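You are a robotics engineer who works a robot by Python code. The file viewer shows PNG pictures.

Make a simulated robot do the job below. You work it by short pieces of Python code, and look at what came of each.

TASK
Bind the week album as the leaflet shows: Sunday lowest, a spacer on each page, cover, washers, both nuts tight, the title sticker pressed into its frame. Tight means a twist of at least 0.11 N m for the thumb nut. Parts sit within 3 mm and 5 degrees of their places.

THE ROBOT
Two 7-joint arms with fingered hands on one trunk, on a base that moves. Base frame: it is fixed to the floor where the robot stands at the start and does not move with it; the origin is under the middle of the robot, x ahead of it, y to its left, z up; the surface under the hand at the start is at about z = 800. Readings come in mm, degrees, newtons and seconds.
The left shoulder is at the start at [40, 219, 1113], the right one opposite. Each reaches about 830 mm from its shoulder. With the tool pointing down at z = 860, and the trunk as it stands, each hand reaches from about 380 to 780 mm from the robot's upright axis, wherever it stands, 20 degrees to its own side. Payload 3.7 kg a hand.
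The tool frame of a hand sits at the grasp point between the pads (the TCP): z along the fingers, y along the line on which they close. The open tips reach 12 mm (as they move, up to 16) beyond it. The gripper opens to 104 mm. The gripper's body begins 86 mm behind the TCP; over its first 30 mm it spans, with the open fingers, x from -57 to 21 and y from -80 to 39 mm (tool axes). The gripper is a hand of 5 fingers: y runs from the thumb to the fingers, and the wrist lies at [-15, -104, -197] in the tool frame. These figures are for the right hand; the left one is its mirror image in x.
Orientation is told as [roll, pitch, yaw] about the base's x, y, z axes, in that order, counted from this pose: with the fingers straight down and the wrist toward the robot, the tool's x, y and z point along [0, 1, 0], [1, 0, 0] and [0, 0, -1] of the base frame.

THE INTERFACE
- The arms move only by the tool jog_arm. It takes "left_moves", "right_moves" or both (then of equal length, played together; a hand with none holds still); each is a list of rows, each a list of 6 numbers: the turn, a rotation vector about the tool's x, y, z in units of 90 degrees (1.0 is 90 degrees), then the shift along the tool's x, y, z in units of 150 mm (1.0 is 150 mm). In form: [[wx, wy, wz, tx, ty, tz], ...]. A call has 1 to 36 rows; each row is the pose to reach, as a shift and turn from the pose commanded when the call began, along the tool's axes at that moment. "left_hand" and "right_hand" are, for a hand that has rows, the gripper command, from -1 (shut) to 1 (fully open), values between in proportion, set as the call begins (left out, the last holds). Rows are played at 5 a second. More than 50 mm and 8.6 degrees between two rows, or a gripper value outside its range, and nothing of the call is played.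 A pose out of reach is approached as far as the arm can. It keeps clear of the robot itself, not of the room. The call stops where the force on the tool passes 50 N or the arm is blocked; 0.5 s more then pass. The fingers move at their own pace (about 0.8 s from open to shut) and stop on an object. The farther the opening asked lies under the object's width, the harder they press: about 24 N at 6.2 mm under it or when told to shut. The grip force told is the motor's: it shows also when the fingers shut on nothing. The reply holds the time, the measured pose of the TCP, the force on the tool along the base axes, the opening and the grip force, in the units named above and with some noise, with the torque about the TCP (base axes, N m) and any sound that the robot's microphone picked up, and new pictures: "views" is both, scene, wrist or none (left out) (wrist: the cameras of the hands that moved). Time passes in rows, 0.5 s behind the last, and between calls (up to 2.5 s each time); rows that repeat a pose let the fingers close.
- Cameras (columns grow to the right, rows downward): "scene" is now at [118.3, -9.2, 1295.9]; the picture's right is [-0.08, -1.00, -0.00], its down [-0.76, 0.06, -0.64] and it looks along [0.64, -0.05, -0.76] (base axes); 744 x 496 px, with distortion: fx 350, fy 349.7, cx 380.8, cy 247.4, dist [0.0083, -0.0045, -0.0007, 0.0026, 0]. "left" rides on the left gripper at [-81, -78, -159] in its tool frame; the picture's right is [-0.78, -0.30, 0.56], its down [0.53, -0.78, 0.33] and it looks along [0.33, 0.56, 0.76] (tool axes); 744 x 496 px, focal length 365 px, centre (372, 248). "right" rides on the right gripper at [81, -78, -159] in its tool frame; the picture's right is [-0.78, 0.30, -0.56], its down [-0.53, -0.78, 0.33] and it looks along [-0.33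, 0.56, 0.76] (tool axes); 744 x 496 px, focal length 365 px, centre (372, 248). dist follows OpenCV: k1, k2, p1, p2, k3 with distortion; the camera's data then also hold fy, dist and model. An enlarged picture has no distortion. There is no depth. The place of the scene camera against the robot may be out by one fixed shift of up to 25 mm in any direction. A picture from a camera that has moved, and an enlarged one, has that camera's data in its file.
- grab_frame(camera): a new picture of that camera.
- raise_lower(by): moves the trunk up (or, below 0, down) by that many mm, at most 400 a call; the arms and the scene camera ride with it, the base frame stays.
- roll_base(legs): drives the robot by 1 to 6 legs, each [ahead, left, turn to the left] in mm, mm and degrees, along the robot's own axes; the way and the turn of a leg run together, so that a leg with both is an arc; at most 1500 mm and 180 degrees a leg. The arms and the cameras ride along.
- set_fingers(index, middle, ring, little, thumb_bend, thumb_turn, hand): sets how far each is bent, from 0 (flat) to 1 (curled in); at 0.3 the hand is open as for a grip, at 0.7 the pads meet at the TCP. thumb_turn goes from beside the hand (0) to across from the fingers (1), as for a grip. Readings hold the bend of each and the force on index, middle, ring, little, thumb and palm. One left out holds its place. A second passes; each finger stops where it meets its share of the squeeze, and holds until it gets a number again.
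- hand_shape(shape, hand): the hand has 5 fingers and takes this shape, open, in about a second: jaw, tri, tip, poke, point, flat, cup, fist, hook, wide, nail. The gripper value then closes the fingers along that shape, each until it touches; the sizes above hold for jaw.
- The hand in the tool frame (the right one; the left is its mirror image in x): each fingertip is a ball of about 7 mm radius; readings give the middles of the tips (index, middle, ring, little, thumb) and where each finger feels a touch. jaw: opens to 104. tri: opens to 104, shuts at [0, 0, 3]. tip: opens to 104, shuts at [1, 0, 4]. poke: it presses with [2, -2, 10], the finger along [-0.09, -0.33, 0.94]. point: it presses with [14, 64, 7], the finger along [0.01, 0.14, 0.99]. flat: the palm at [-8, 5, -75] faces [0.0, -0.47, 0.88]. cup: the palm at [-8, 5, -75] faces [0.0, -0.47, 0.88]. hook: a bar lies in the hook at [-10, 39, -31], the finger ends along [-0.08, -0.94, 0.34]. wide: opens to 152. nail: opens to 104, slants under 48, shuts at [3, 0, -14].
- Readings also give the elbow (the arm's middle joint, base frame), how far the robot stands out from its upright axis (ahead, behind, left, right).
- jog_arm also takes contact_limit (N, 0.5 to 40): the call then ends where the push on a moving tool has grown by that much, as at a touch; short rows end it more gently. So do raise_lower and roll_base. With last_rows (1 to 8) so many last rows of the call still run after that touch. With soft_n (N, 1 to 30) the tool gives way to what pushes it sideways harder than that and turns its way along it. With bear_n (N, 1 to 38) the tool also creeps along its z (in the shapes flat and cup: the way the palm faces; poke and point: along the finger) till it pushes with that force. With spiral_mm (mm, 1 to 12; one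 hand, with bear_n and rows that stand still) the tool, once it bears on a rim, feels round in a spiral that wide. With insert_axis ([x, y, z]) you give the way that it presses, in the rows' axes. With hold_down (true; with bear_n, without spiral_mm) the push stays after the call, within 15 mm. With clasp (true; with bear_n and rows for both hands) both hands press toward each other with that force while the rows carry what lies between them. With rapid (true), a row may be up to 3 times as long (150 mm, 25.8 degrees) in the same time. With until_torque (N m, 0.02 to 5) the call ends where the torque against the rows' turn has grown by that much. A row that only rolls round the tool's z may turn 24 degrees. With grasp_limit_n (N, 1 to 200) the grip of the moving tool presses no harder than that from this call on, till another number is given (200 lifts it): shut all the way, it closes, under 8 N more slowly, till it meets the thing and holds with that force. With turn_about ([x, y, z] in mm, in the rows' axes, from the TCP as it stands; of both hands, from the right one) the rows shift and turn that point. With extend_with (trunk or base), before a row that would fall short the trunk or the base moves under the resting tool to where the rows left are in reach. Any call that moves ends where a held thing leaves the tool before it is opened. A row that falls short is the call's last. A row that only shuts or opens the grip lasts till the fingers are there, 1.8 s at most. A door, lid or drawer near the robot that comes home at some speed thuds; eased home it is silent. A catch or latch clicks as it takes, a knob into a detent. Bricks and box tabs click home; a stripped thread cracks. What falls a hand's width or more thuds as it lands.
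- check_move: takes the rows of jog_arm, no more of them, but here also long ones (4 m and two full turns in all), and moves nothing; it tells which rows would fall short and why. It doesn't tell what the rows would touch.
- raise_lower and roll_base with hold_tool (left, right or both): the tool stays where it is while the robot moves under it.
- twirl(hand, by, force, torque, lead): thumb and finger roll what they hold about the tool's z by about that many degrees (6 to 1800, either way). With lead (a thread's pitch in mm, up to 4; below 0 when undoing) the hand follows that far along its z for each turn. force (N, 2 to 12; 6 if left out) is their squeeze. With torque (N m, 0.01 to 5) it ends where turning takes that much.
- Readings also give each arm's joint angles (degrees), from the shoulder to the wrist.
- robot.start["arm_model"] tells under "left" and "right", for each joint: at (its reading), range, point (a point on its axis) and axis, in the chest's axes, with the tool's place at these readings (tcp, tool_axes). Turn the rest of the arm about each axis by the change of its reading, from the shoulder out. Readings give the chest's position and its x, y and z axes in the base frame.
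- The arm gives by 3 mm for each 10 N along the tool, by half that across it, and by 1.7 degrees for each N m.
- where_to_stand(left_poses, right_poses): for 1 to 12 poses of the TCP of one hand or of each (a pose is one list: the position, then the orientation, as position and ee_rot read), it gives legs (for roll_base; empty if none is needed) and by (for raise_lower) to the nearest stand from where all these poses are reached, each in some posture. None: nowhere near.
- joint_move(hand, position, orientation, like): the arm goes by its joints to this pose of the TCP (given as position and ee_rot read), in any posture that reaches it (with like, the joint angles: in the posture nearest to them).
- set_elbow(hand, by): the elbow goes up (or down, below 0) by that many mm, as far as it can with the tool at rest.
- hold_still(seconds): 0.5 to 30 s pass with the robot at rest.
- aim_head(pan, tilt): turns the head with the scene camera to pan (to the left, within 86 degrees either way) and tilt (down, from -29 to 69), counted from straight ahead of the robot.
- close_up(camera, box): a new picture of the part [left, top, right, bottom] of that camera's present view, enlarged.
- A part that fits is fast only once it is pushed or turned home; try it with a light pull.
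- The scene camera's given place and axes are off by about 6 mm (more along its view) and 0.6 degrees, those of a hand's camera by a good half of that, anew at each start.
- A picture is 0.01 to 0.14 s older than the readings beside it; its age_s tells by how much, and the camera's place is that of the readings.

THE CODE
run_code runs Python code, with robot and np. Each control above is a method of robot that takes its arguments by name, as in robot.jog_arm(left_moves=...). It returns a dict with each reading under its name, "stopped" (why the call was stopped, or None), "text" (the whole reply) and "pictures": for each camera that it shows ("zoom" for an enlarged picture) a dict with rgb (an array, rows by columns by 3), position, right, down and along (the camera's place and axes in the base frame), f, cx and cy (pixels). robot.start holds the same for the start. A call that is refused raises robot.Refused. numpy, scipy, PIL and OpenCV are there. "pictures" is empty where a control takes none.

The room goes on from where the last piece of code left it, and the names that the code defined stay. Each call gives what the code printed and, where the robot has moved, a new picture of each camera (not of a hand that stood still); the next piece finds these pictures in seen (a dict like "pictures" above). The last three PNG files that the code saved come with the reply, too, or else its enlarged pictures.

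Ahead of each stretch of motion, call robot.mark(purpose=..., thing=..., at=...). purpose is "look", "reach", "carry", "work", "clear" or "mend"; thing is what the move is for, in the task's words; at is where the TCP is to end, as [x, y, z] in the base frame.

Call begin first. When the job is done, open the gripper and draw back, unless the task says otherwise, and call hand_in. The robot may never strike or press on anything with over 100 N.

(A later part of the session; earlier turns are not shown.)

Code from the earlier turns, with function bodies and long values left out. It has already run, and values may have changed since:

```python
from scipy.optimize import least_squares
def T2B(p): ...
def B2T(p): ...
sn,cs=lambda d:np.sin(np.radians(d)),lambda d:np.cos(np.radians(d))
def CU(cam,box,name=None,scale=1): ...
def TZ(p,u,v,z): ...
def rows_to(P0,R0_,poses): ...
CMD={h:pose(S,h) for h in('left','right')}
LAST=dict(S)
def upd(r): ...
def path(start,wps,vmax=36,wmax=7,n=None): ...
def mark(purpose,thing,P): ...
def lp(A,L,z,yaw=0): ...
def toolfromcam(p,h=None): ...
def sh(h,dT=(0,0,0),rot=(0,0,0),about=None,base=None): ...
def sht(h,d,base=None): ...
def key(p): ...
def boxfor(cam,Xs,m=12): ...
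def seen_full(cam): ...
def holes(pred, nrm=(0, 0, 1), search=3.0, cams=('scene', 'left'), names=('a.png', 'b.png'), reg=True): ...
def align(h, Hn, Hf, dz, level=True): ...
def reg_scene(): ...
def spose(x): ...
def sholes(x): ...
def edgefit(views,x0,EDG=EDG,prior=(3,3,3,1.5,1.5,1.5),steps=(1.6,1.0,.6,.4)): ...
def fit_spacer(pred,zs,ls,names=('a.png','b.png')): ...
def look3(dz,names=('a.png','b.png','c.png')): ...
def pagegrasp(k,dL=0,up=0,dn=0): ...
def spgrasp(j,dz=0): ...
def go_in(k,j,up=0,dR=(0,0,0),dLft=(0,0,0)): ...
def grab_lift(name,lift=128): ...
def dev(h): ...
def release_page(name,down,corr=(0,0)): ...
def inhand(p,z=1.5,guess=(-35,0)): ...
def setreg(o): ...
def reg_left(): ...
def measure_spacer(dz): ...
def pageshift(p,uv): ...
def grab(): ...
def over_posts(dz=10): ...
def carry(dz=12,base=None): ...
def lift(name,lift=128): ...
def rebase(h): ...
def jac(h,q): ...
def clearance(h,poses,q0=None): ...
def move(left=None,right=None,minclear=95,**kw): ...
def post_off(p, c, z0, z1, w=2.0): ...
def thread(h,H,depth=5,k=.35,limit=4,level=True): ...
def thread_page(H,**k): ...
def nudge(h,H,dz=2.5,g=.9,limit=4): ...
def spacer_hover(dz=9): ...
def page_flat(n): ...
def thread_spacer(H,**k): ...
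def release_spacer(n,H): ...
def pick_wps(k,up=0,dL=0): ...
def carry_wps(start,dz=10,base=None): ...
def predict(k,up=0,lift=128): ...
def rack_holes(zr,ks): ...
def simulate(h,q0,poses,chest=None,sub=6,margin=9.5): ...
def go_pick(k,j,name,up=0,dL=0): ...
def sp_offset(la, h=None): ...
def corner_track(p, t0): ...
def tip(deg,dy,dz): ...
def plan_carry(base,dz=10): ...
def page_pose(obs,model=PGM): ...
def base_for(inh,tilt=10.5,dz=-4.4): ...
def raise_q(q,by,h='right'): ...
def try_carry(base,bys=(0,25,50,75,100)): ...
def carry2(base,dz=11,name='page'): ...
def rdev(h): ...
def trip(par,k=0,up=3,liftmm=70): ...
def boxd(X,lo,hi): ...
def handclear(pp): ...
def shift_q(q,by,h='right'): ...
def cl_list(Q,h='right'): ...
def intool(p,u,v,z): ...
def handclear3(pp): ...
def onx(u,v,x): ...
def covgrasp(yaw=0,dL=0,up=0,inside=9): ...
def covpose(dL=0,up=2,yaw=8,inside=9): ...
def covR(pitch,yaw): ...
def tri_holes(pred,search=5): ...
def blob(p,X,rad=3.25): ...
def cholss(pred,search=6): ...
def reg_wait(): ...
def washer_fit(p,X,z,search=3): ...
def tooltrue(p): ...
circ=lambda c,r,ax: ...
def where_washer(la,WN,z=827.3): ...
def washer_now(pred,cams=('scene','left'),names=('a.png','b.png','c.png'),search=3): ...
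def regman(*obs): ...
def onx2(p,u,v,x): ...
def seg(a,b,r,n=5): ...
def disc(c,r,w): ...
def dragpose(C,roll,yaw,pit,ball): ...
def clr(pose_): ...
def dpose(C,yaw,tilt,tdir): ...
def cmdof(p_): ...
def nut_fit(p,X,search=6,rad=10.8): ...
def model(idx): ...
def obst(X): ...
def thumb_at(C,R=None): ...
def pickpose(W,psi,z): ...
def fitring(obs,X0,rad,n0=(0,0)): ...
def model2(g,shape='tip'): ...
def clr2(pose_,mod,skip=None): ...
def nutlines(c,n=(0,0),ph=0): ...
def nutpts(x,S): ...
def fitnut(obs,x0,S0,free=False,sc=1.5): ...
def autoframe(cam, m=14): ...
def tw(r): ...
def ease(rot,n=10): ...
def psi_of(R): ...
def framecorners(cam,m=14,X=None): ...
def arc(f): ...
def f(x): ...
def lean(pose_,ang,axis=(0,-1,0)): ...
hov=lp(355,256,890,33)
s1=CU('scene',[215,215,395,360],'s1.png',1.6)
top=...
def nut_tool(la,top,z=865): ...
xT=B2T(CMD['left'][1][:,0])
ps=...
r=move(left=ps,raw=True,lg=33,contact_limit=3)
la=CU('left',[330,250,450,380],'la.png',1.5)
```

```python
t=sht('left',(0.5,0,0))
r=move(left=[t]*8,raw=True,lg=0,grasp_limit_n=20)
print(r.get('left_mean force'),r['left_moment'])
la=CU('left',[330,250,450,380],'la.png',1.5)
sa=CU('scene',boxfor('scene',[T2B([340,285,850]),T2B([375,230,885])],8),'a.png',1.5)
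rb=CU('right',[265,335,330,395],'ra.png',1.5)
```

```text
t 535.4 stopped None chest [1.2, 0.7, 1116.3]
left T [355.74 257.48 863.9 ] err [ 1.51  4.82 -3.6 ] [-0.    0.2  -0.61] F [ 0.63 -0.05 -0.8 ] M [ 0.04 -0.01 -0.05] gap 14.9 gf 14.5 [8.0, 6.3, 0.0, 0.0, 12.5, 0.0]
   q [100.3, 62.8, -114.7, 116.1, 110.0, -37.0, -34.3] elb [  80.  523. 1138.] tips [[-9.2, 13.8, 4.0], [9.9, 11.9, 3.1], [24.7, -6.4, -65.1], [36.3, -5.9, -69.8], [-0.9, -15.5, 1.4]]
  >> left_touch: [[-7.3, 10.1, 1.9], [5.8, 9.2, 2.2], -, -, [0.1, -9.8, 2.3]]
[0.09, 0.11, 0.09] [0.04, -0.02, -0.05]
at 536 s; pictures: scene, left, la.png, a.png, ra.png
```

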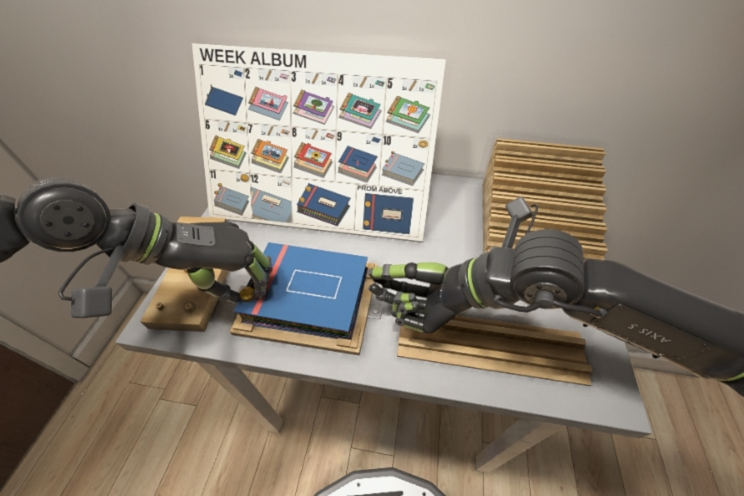

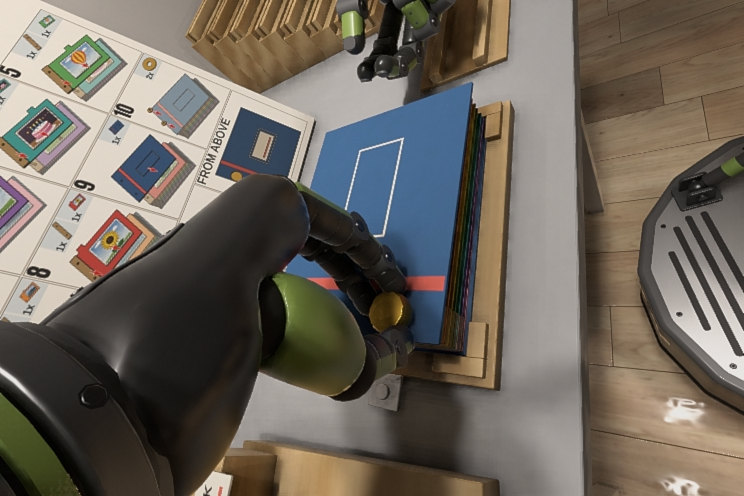

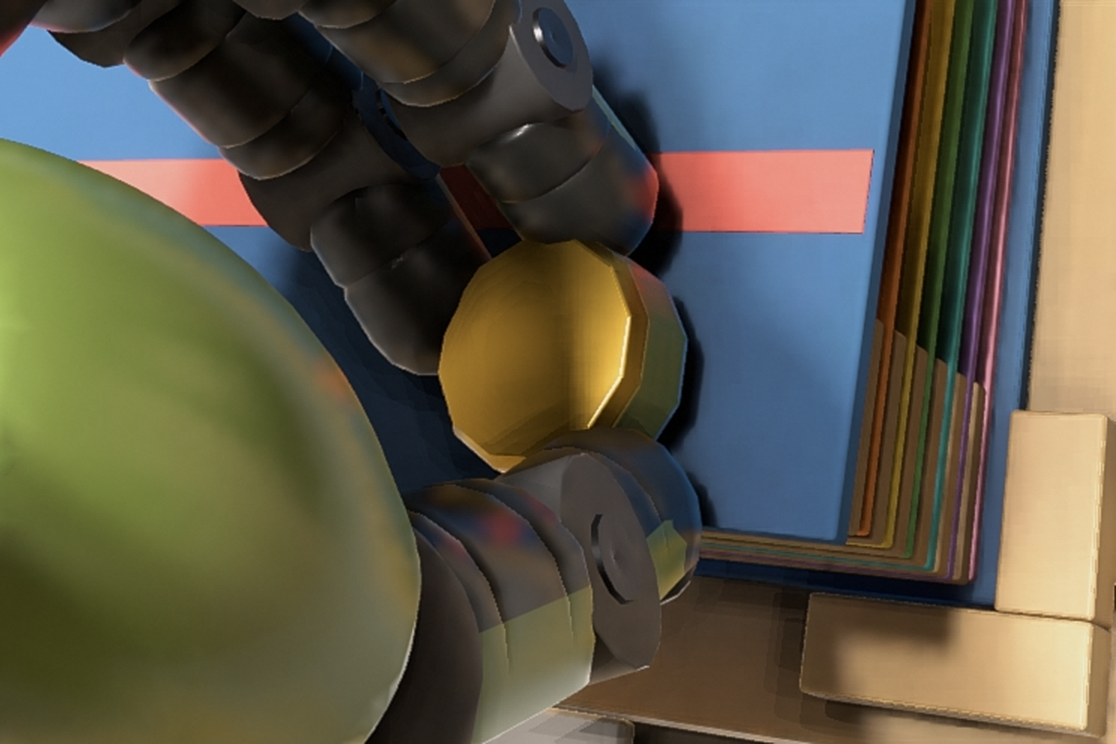

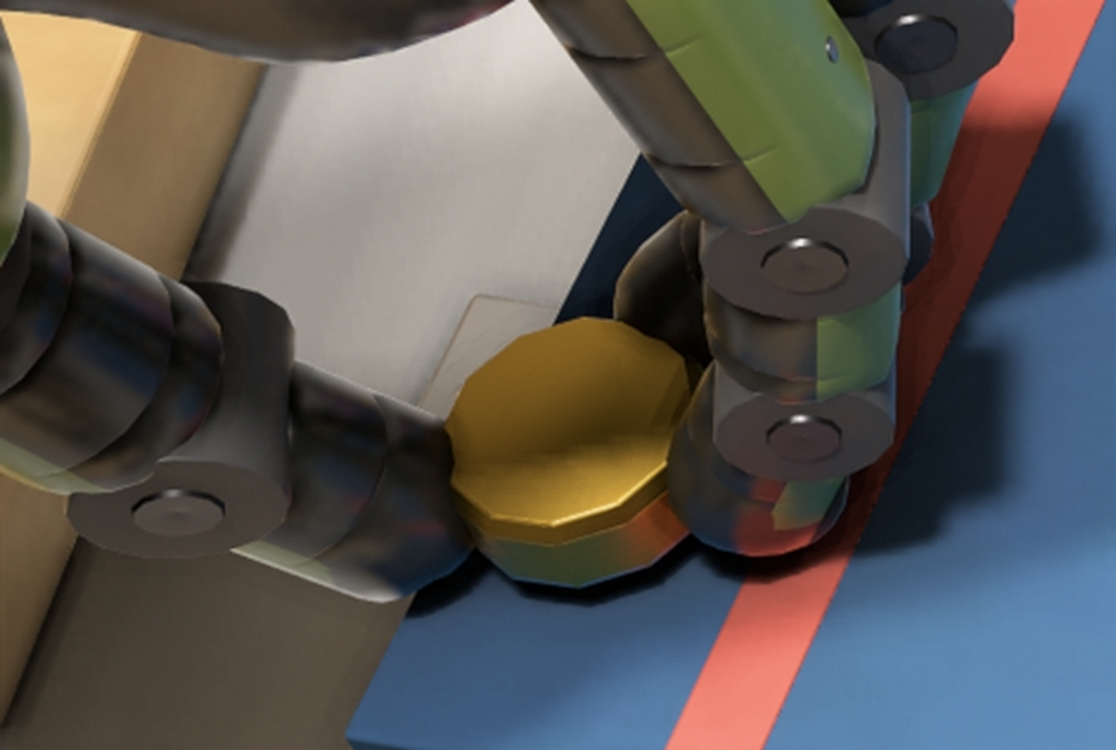

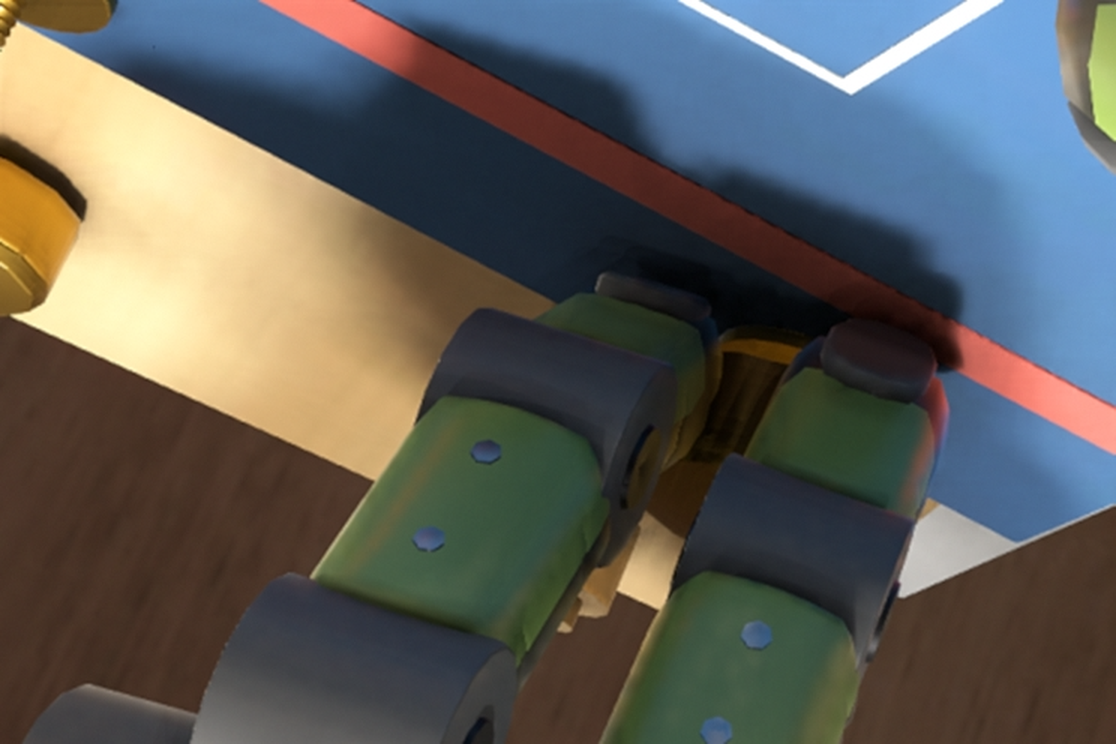

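```python
c=CMD['left'][0]+CMD['left'][1]@np.array([-0.3,1.5,2.5])
ps=[sh('left',rot=(0,0,-a),about=c) for a in np.arange(1.5,18.1,1.5)]
mark('work','thumb nut',ps[-1][0])
r=move(left=ps,raw=True,until_torque=0.18)
tw(r)
la=CU('left',[330,250,450,380],'la.png',1.5)
sa=CU('scene',boxfor('scene',[T2B([340,285,850]),T2B([375,230,885])],8),'a.png',1.5)
rb=CU('right',[265,335,330,395],'ra.png',1.5)
```

```text
t 540.3 stopped None chest [2.1, -1.8, 1114.1]
left T [359.62 253.38 868.7 ] err [4.87 0.61 1.2 ] [-0.89 -0.13 -0.5 ] F [ 5.43 -7.94  4.4 ] M [-0.07  0.    0.06] gap 8.1 gf 15.0 [9.5, 0.0, 0.0, 0.1, 0.0, 0.1]
   q [96.5, 58.8, -109.1, 107.3, 126.2, -49.2, -61.1] elb [  99.  516. 1127.] tips [[-9.6, 9.7, 4.1], [9.6, 8.7, 2.9], [24.5, -4.7, -65.4], [37.1, -5.1, -70.7], [8.7, 0.9, -3.4]]
  >> left_touch: [[-7.7, 6.8, 5.2], -, -, -, -]
clock: 540.3
left_position: [409.4, 161.0, 868.7]
left_ee_rot: [0.0, -4.9, -91.2]
left_force: [3.4, -9.0, 4.4]
left_moment: [-0.07, 0.02, 0.06]
left_finger_gap: 8.1
left_gripper_force: 15.0
left_shape: tri
left_finger forces: [9.5, 0.0, 0.0, 0.1, 0.0, 0.1]
left_fingertips: [[-9.6, 9.7, 4.1], [9.6, 8.7, 2.9], [24.5, -4.7, -65.4], [37.1, -5.1, -70.7], [8.7, 0.9, -3.4]]
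left_touch: [[-7.7, 6.8, 5.2], -, -, -, -]
left joints allow a turn about the tool's z of: [150.0, -30.0]
stops so far: 1
at 540 s; pictures: scene, left, la.png, a.png, ra.png
```

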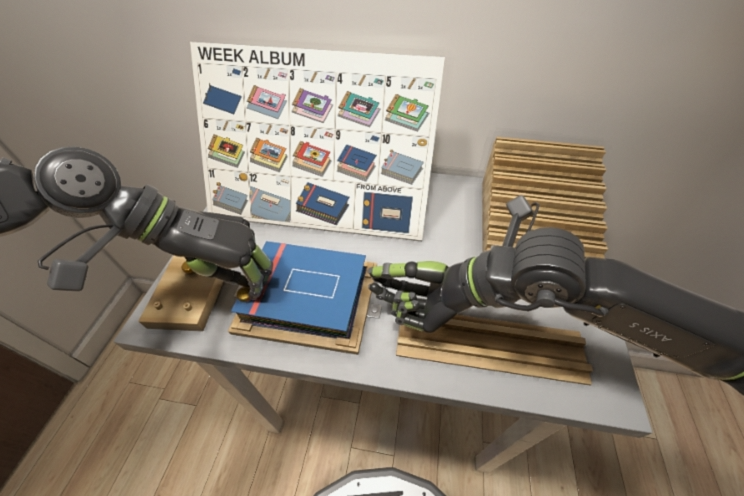

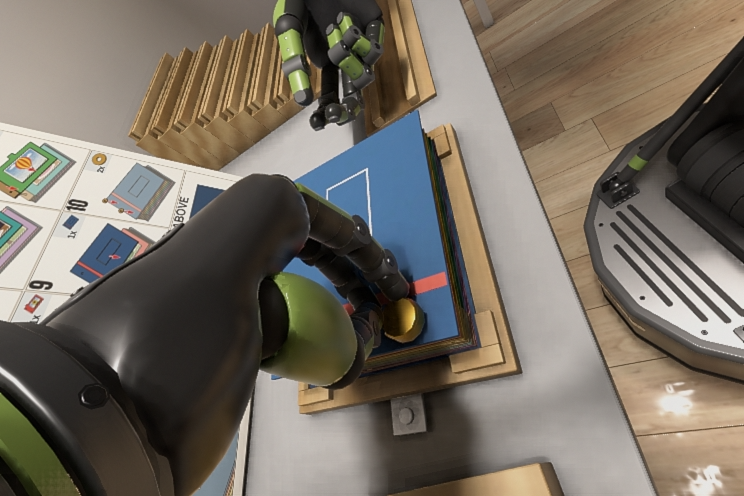

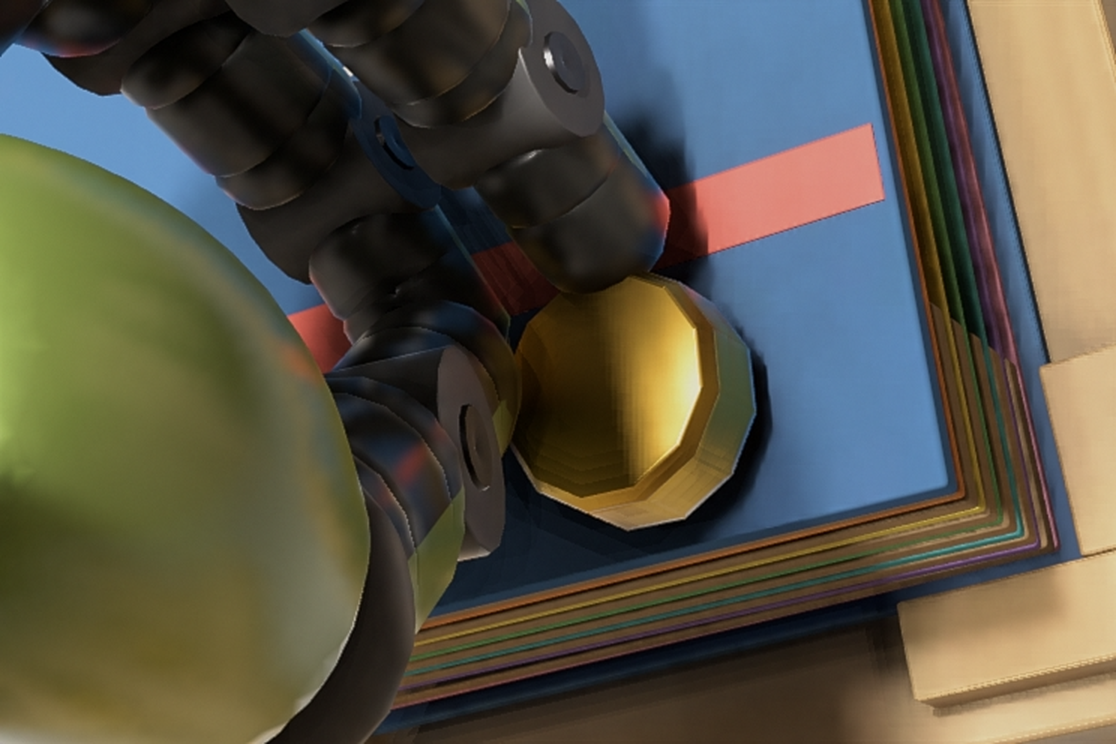

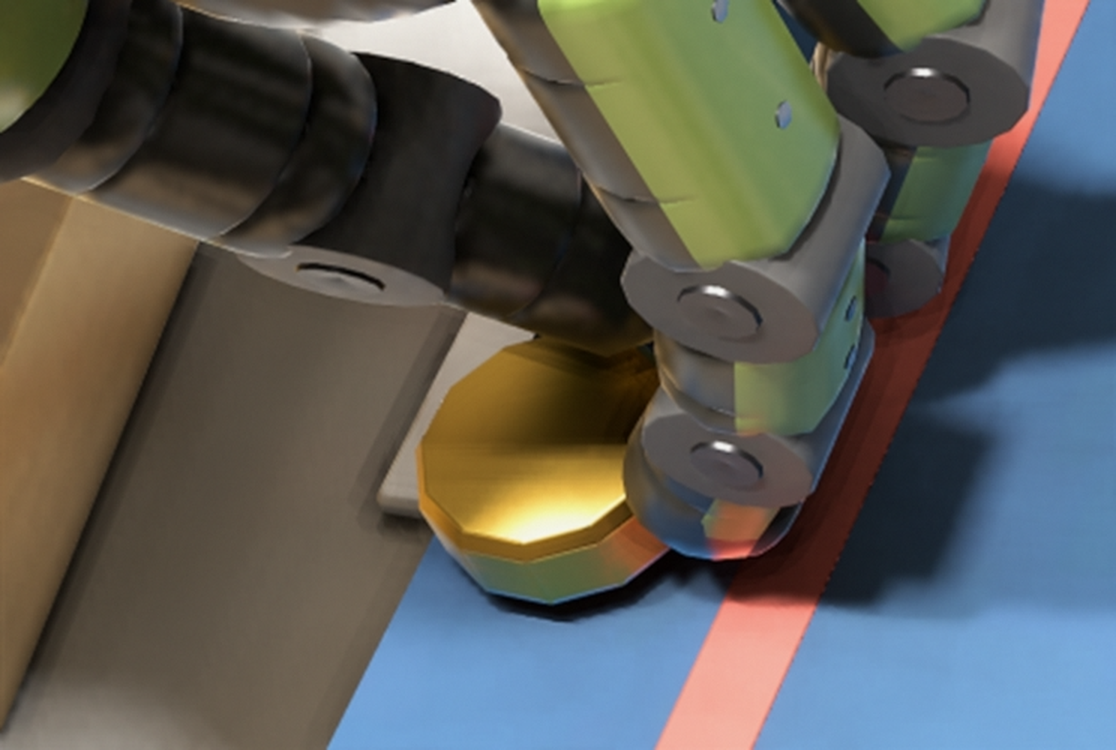

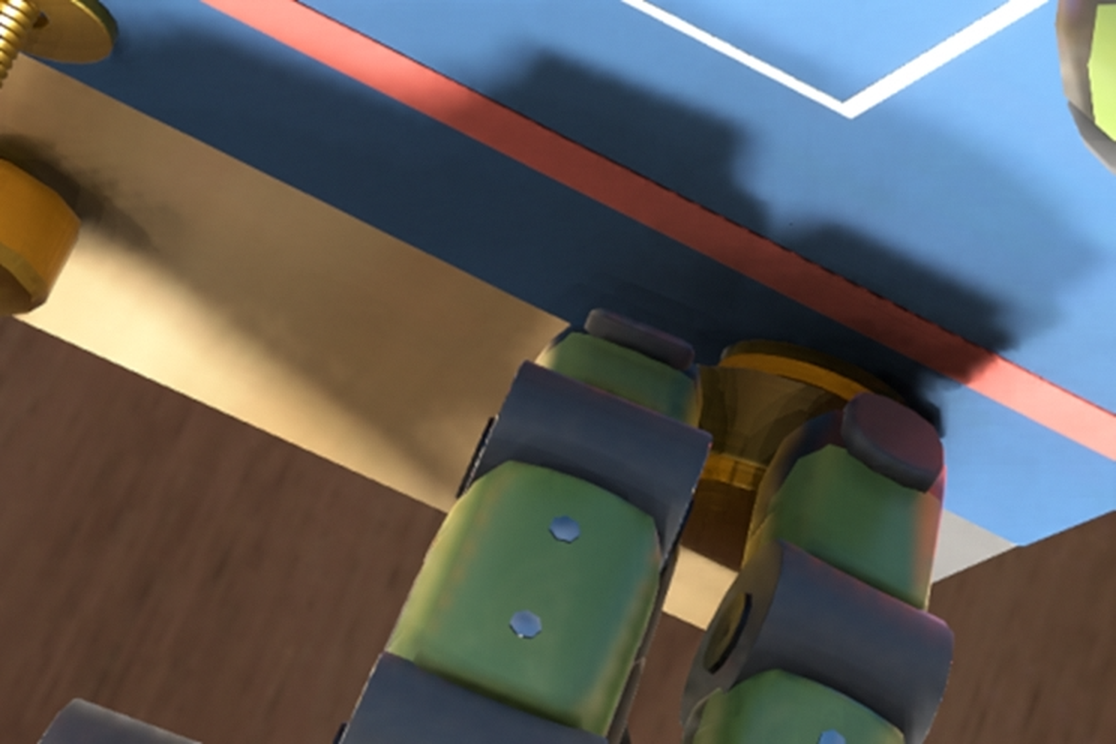

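```python
p=reg_scene()
s1=CU('scene',[215,215,395,360],'s1.png',1.6)
rc=CU('right',[250,140,350,240],'rc.png',1.5)
lb=CU('left',[250,330,400,440],'lb.png',1.5)
print(LAST['left_bend'])
```

```text
scene reg [ 0.06  0.03  0.   -0.    0.01 -0.  ] {'c1': 1.2, 'c2': 0.1, 'c3': 0.2, 'jNL': 0.4}
[0.68, 0.69, 1.0, 1.0, 0.68, 1.0]
at 540 s; pictures: s1.png, rc.png, lb.png
```

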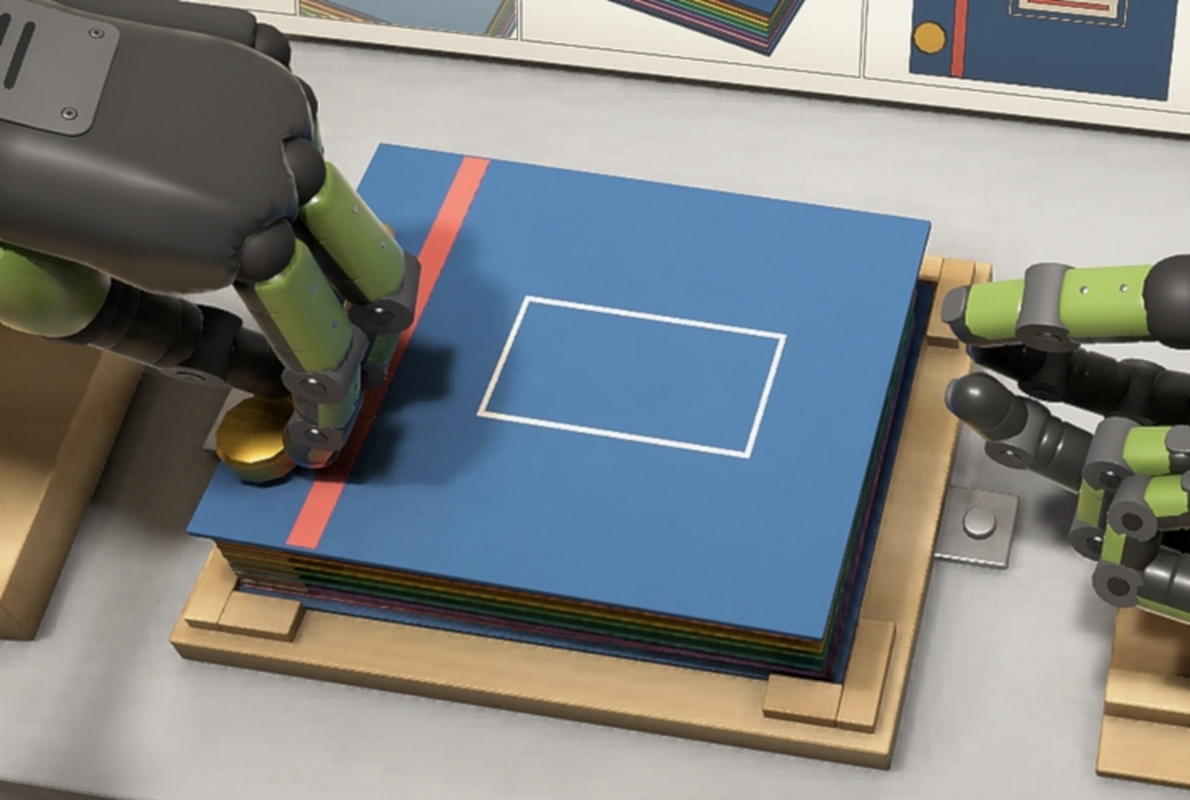

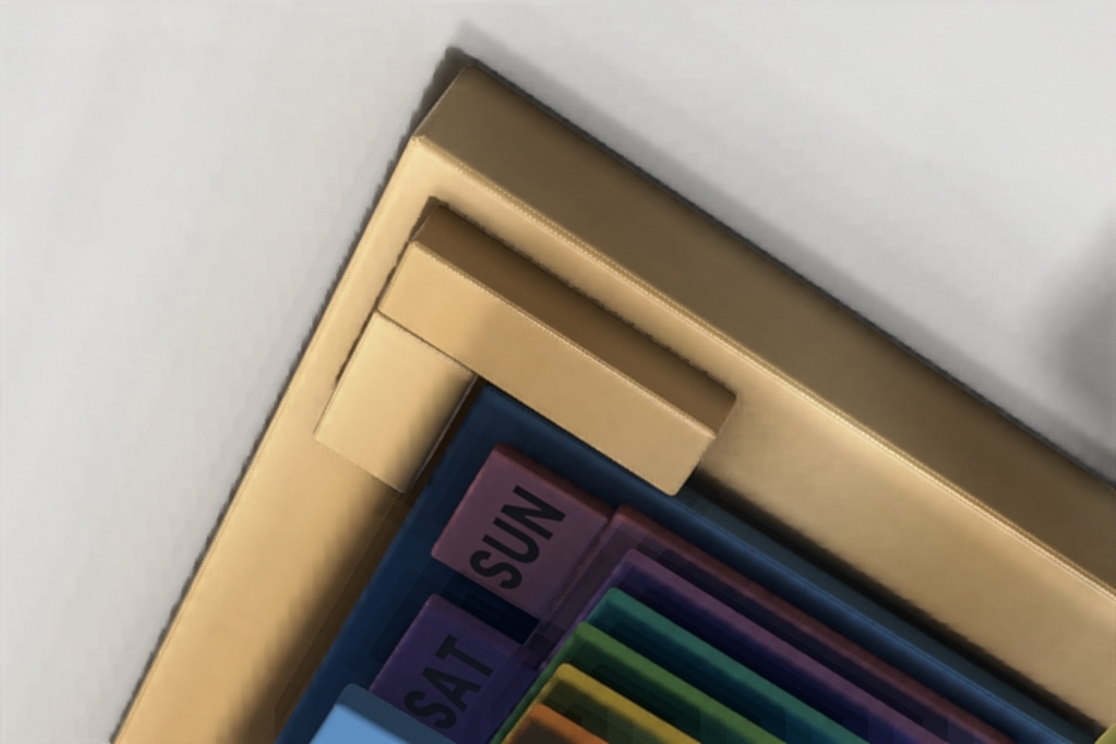

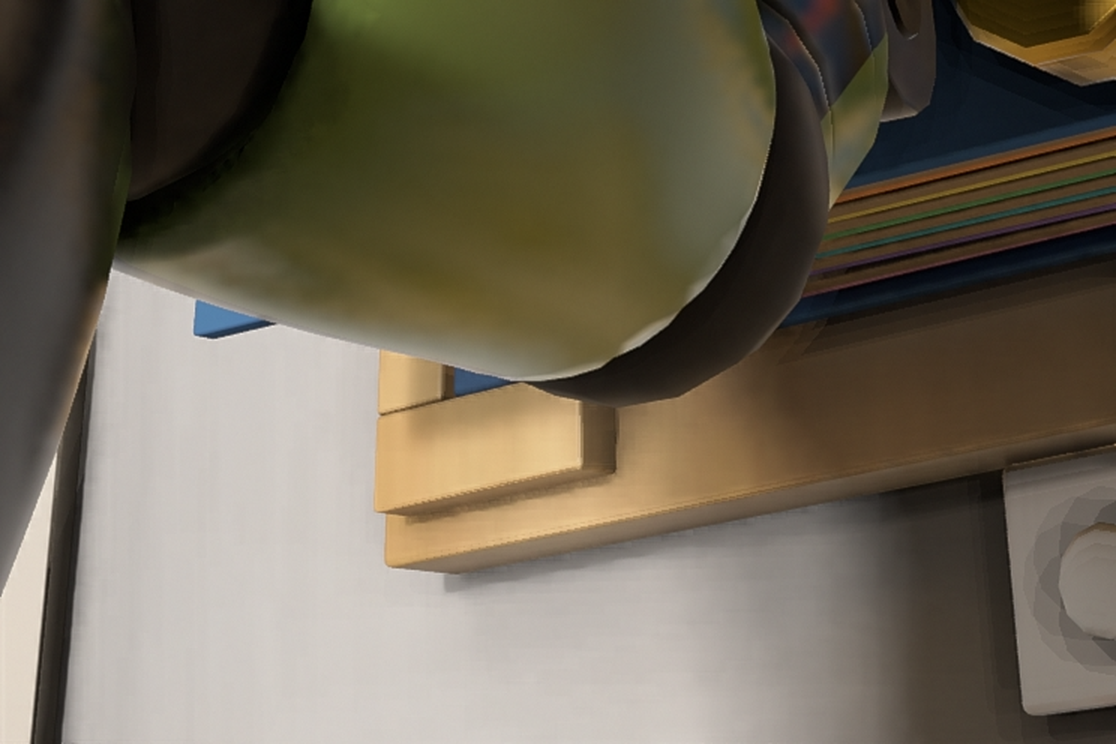

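```python
ps=[sh('left',x) for x in ((.7,-1,0),(1.4,-2,0),(2,-3,.5),(2.7,-4,1.5),(3.3,-5,4),(3.5,-5.5,9),(3,-5,14))]
mark('mend','album',ps[-1][0])
C0=CMD['left']
r=move(left=ps,raw=True)
rc=CU('right',[250,140,350,240],'rc.png',1.5)
la=CU('left',[330,250,480,380],'la.png',1.5)
```

```text
t 542.5 stopped stopped in row 7 (left hand): the held thing left the tool; the commanded pose is now the measured one chest [1.0, 0.0, 1112.5]
left T [360.62 250.54 878.9 ] err [0. 0. 0.] [0. 0. 0.] F [ 0.24 -0.15  0.3 ] M [-0.03  0.01  0.  ] gap 1.9 gf 10.6 [0.0, 0.1, 0.0, 0.1, 0.0, 0.0]
   q [97.5, 58.2, -108.3, 107.6, 125.9, -50.3, -58.9] elb [ 101.  520. 1133.] tips [[-7.6, 5.3, 3.2], [9.0, 5.1, 2.6], [26.1, -4.8, -59.7], [36.2, -7.3, -66.2], [0.4, -4.0, 0.5]]
  >> stopped in row 7 (left hand): the held thing left the tool; the commanded pose is now the measured one
STOP: stopped in row 7 (left hand): the held thing left the tool; the commanded pose is now the measured one
at 543 s; pictures: scene, left, rc.png, la.png
```

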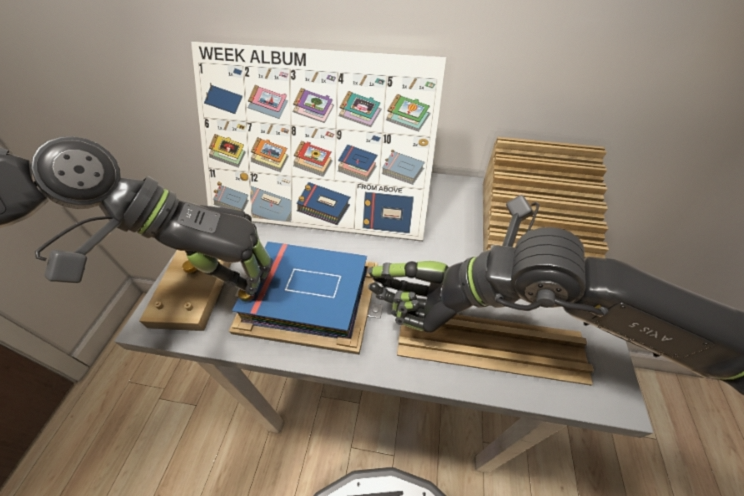

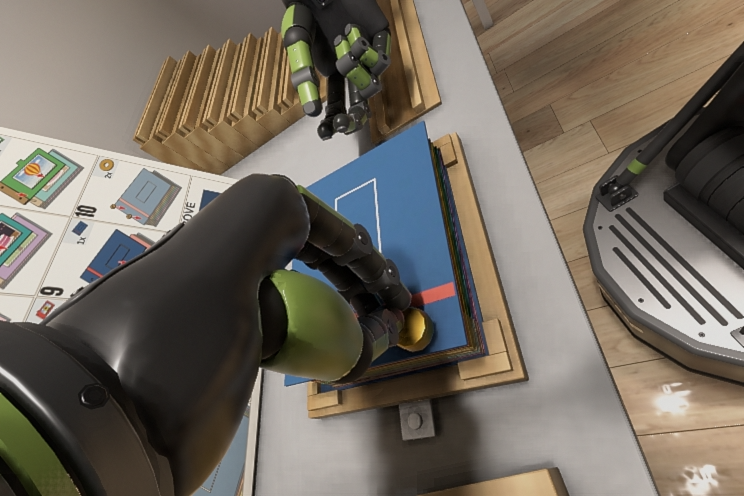

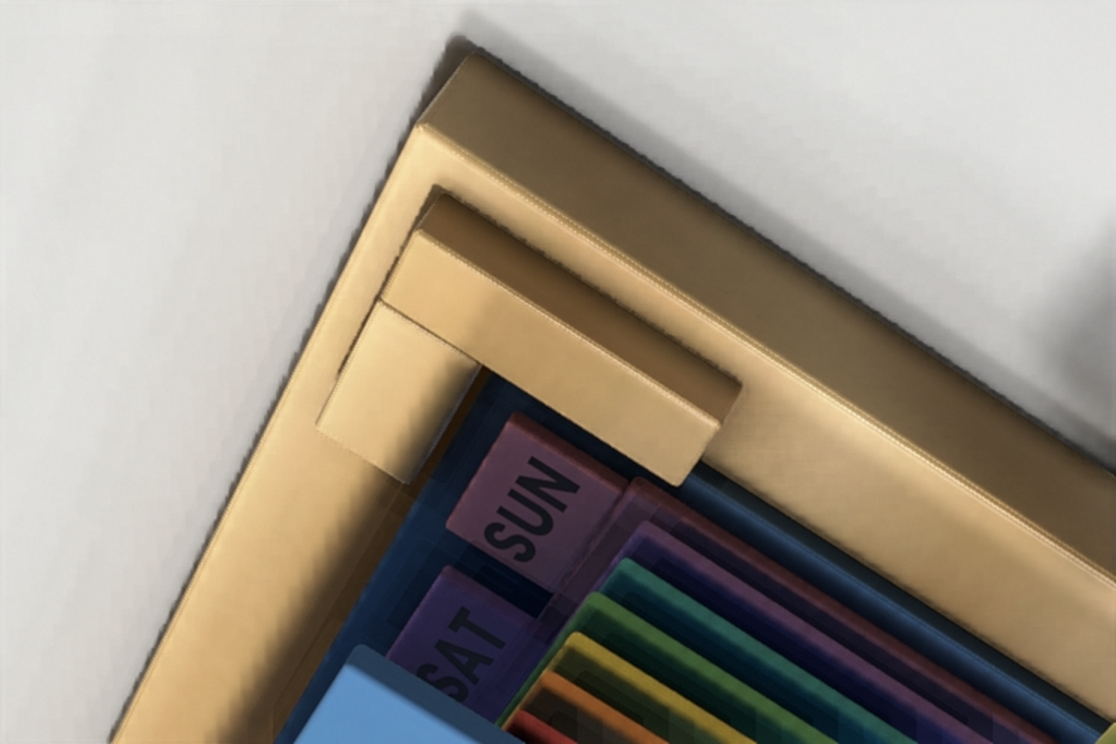

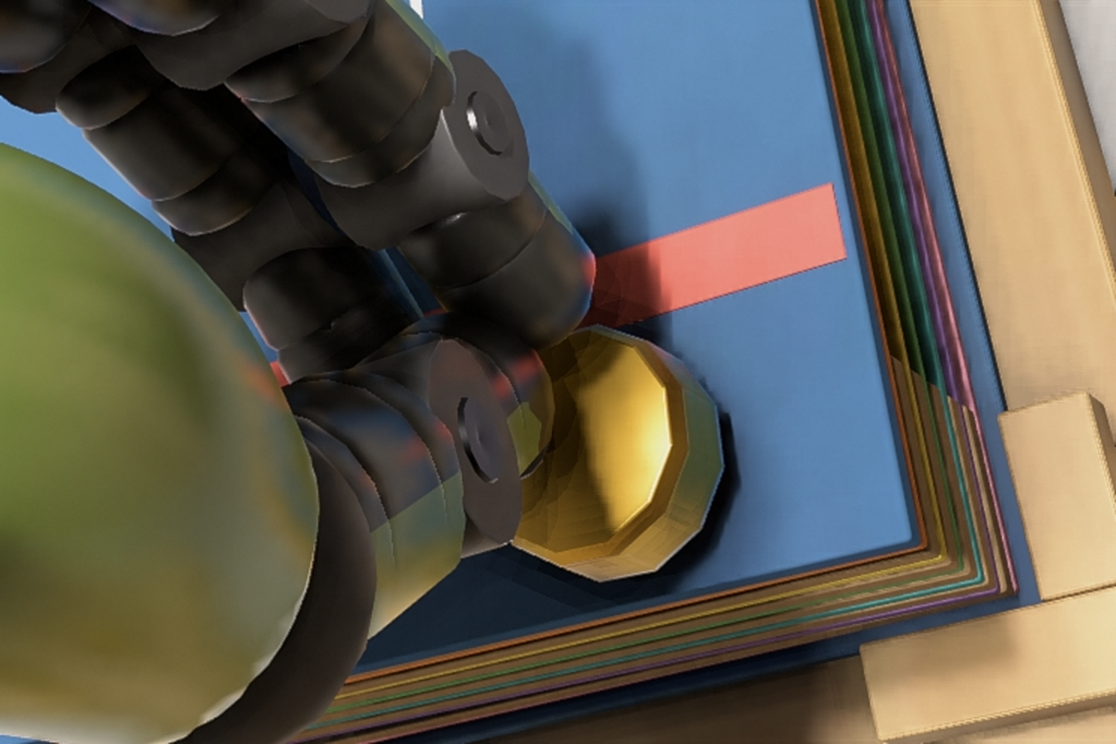

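```python
top=np.array([(594,334),(636,347),(665,387),(672,443),(651,500),(608,543),(555,552),(512,536)])/1.5
N=np.array([TZ(la,u,v,865) for u,v in top])
sc_=least_squares(lambda c:np.linalg.norm(N[:,:2]-c,axis=1)-10.55,N[:,:2].mean(0));Pt,Rt=toolfromcam(la);way=np.r_[sc_.x,865]-B2T(Pt);print(sc_.x,sc_.fun.round(1),way,psi_of(Rt))
dpsi=33-psi_of(Rt)
yv=np.array([sn(33),-cs(33),0]);w=way-1.3*yv
ps=[sh('left',(w[0]*f,w[1]*f,dz),rot=(0,0,dpsi*f)) for f,dz in ((.15,1),(.45,2),(.75,1),(1,-2),(1,-7),(1,-11.5),(1,way[2]-0.3))]
mark('reach','thumb nut',ps[-1][0])
r=move(left=ps,raw=True,lg=33,grasp_limit_n=200,contact_limit=3)
la=CU('left',[330,250,450,380],'la.png',1.5)
sa=CU('scene',boxfor('scene',[T2B([340,285,850]),T2B([375,230,885])],8),'a.png',1.5)
rb=CU('right',[265,335,330,395],'ra.png',1.5)
```

```text
[355.81 258.03] [-0.2  0.1  0.1  0.  -0.1  0.  -0.1  0.1] [ -3.66   4.34 -13.52] 12.641635189335618
t 544.4 stopped None chest [1.7, -0.2, 1116.5]
left T [357.06 255.43 864.8 ] err [ 4.31  0.77 -1.18] [-0.32 -0.04 -0.4 ] F [-0.14  0.17 -0.2 ] M [0.02 0.01 0.02] gap 32.1 gf 0.1 [0.0, 0.1, 0.0, 0.1, 0.0, 0.0]
   q [101.0, 63.2, -116.0, 117.0, 108.1, -35.1, -30.7] elb [  75.  527. 1140.] tips [[-8.8, 22.7, 4.3], [9.0, 24.1, 4.7], [24.7, -7.3, -56.9], [37.1, -8.4, -61.7], [0.2, -25.2, 2.5]]
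at 544 s; pictures: scene, left, la.png, a.png, ra.png
```

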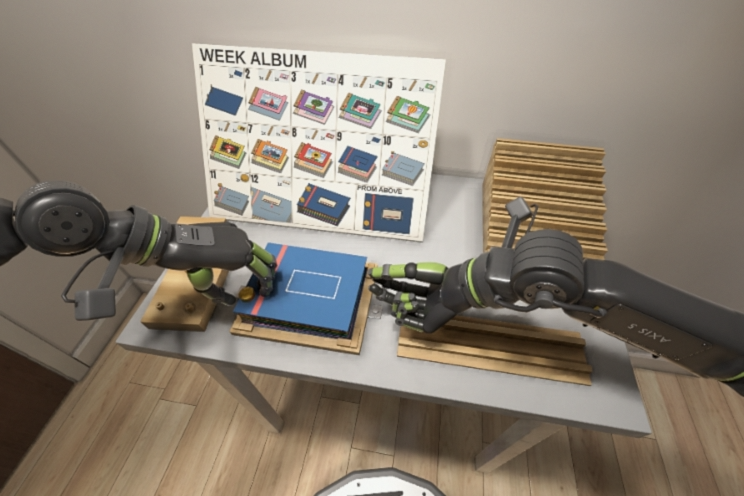

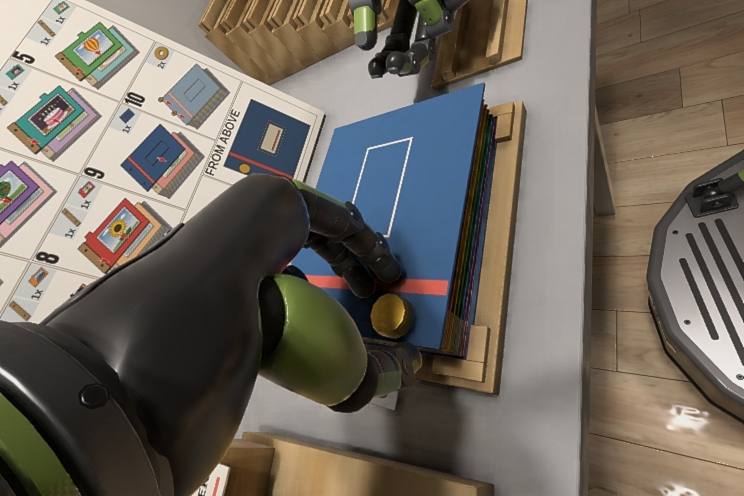

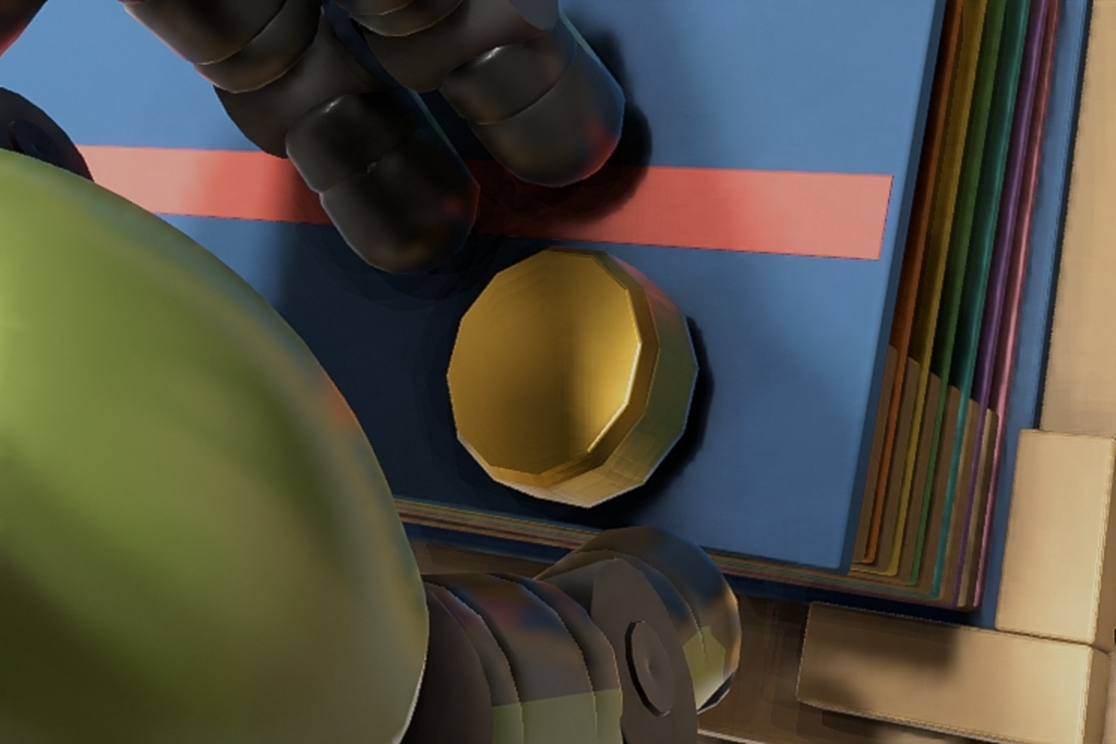

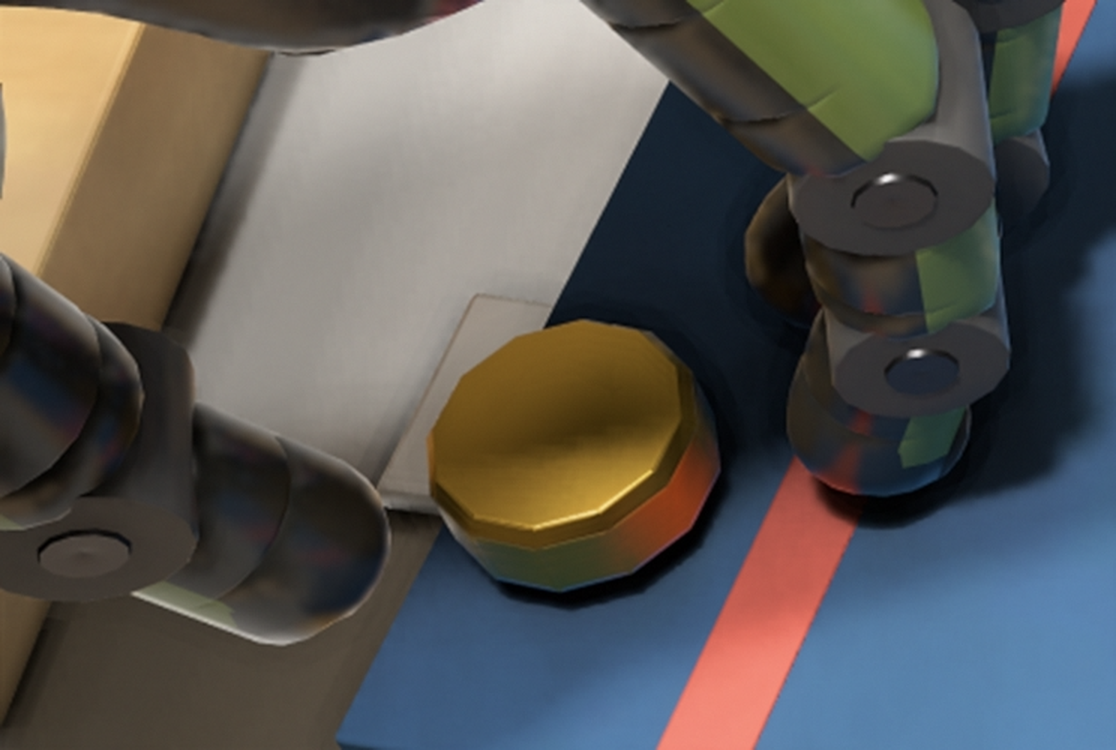

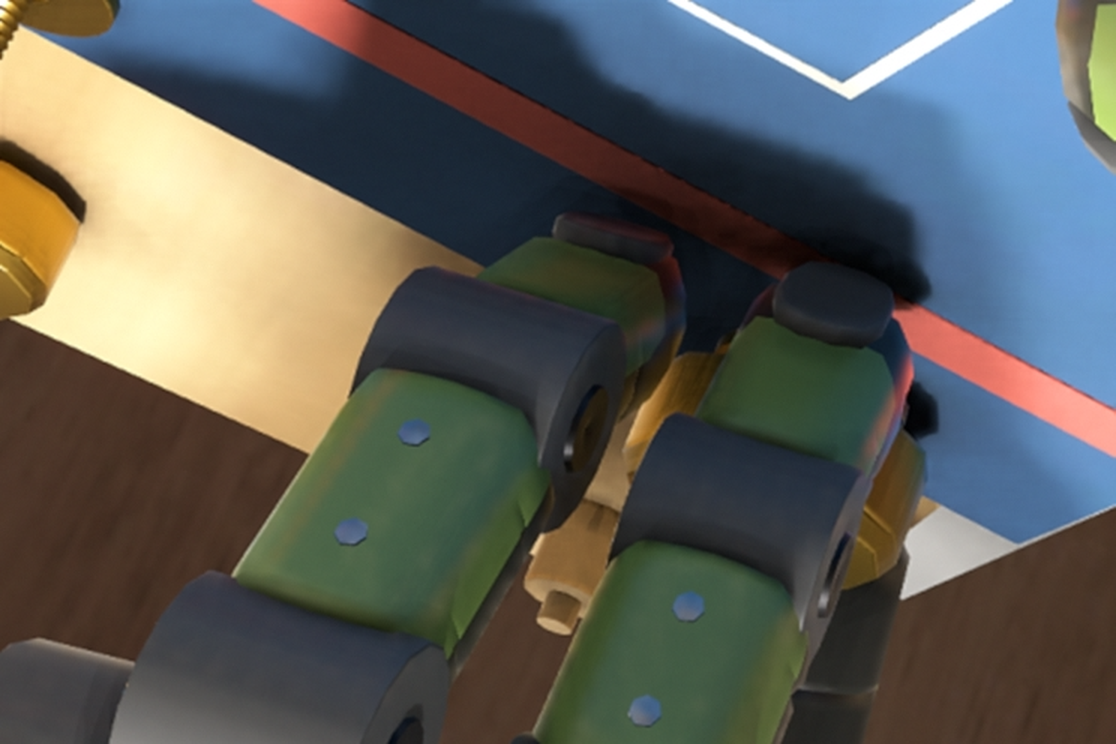

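```python
t=sht('left',(-0.7,0,0))
r=move(left=[t]*8,raw=True,lg=8,grasp_limit_n=200)
tw(r)
la=CU('left',[330,250,450,380],'la.png',1.5)
sa=CU('scene',boxfor('scene',[T2B([340,285,850]),T2B([375,230,885])],8),'a.png',1.5)
rb=CU('right',[265,335,330,395],'ra.png',1.5)
```

```text
t 547.1 stopped None chest [2.0, -0.1, 1116.5]
left T [355.66 256.12 863.8 ] err [ 3.49  1.84 -2.19] [-0.24  0.01 -0.3 ] F [0.34 0.7  0.1 ] M [0.01 0.04 0.07] gap 12.4 gf 17.1 [9.3, 9.5, 0.0, 0.0, 15.8, 0.1]
   q [101.2, 63.5, -116.1, 117.3, 107.8, -35.2, -30.4] elb [  77.  529. 1140.] tips [[-9.6, 13.0, 3.5], [8.9, 13.7, 4.3], [25.6, -3.9, -65.9], [37.6, -6.2, -69.8], [0.2, -14.4, 3.3]]
  >> left_touch: [[-7.3, 10.5, 3.3], [5.9, 9.9, 2.1], -, -, [-0.1, -10.3, 1.8]]
clock: 547.1
left_position: [406.2, 164.6, 863.8]
left_ee_rot: [-0.4, -4.5, -70.6]
left_force: [0.5, 0.6, 0.1]
left_mean force: [0.1, 0.3, 0.02]
left_moment: [0.02, 0.04, 0.07]
left_finger_gap: 12.4
left_gripper_force: 17.1
left_shape: tri
left_finger forces: [9.3, 9.5, 0.0, 0.0, 15.8, 0.1]
left_fingertips: [[-9.6, 13.0, 3.5], [8.9, 13.7, 4.3], [25.6, -3.9, -65.9], [37.6, -6.2, -69.8], [0.2, -14.4, 3.3]]
left_touch: [[-7.3, 10.5, 3.3], [5.9, 9.9, 2.1], -, -, [-0.1, -10.3, 1.8]]
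left joints allow a turn about the tool's z of: [170.0, -10.0]
stops so far: 1
at 547 s; pictures: scene, left, la.png, a.png, ra.png
```

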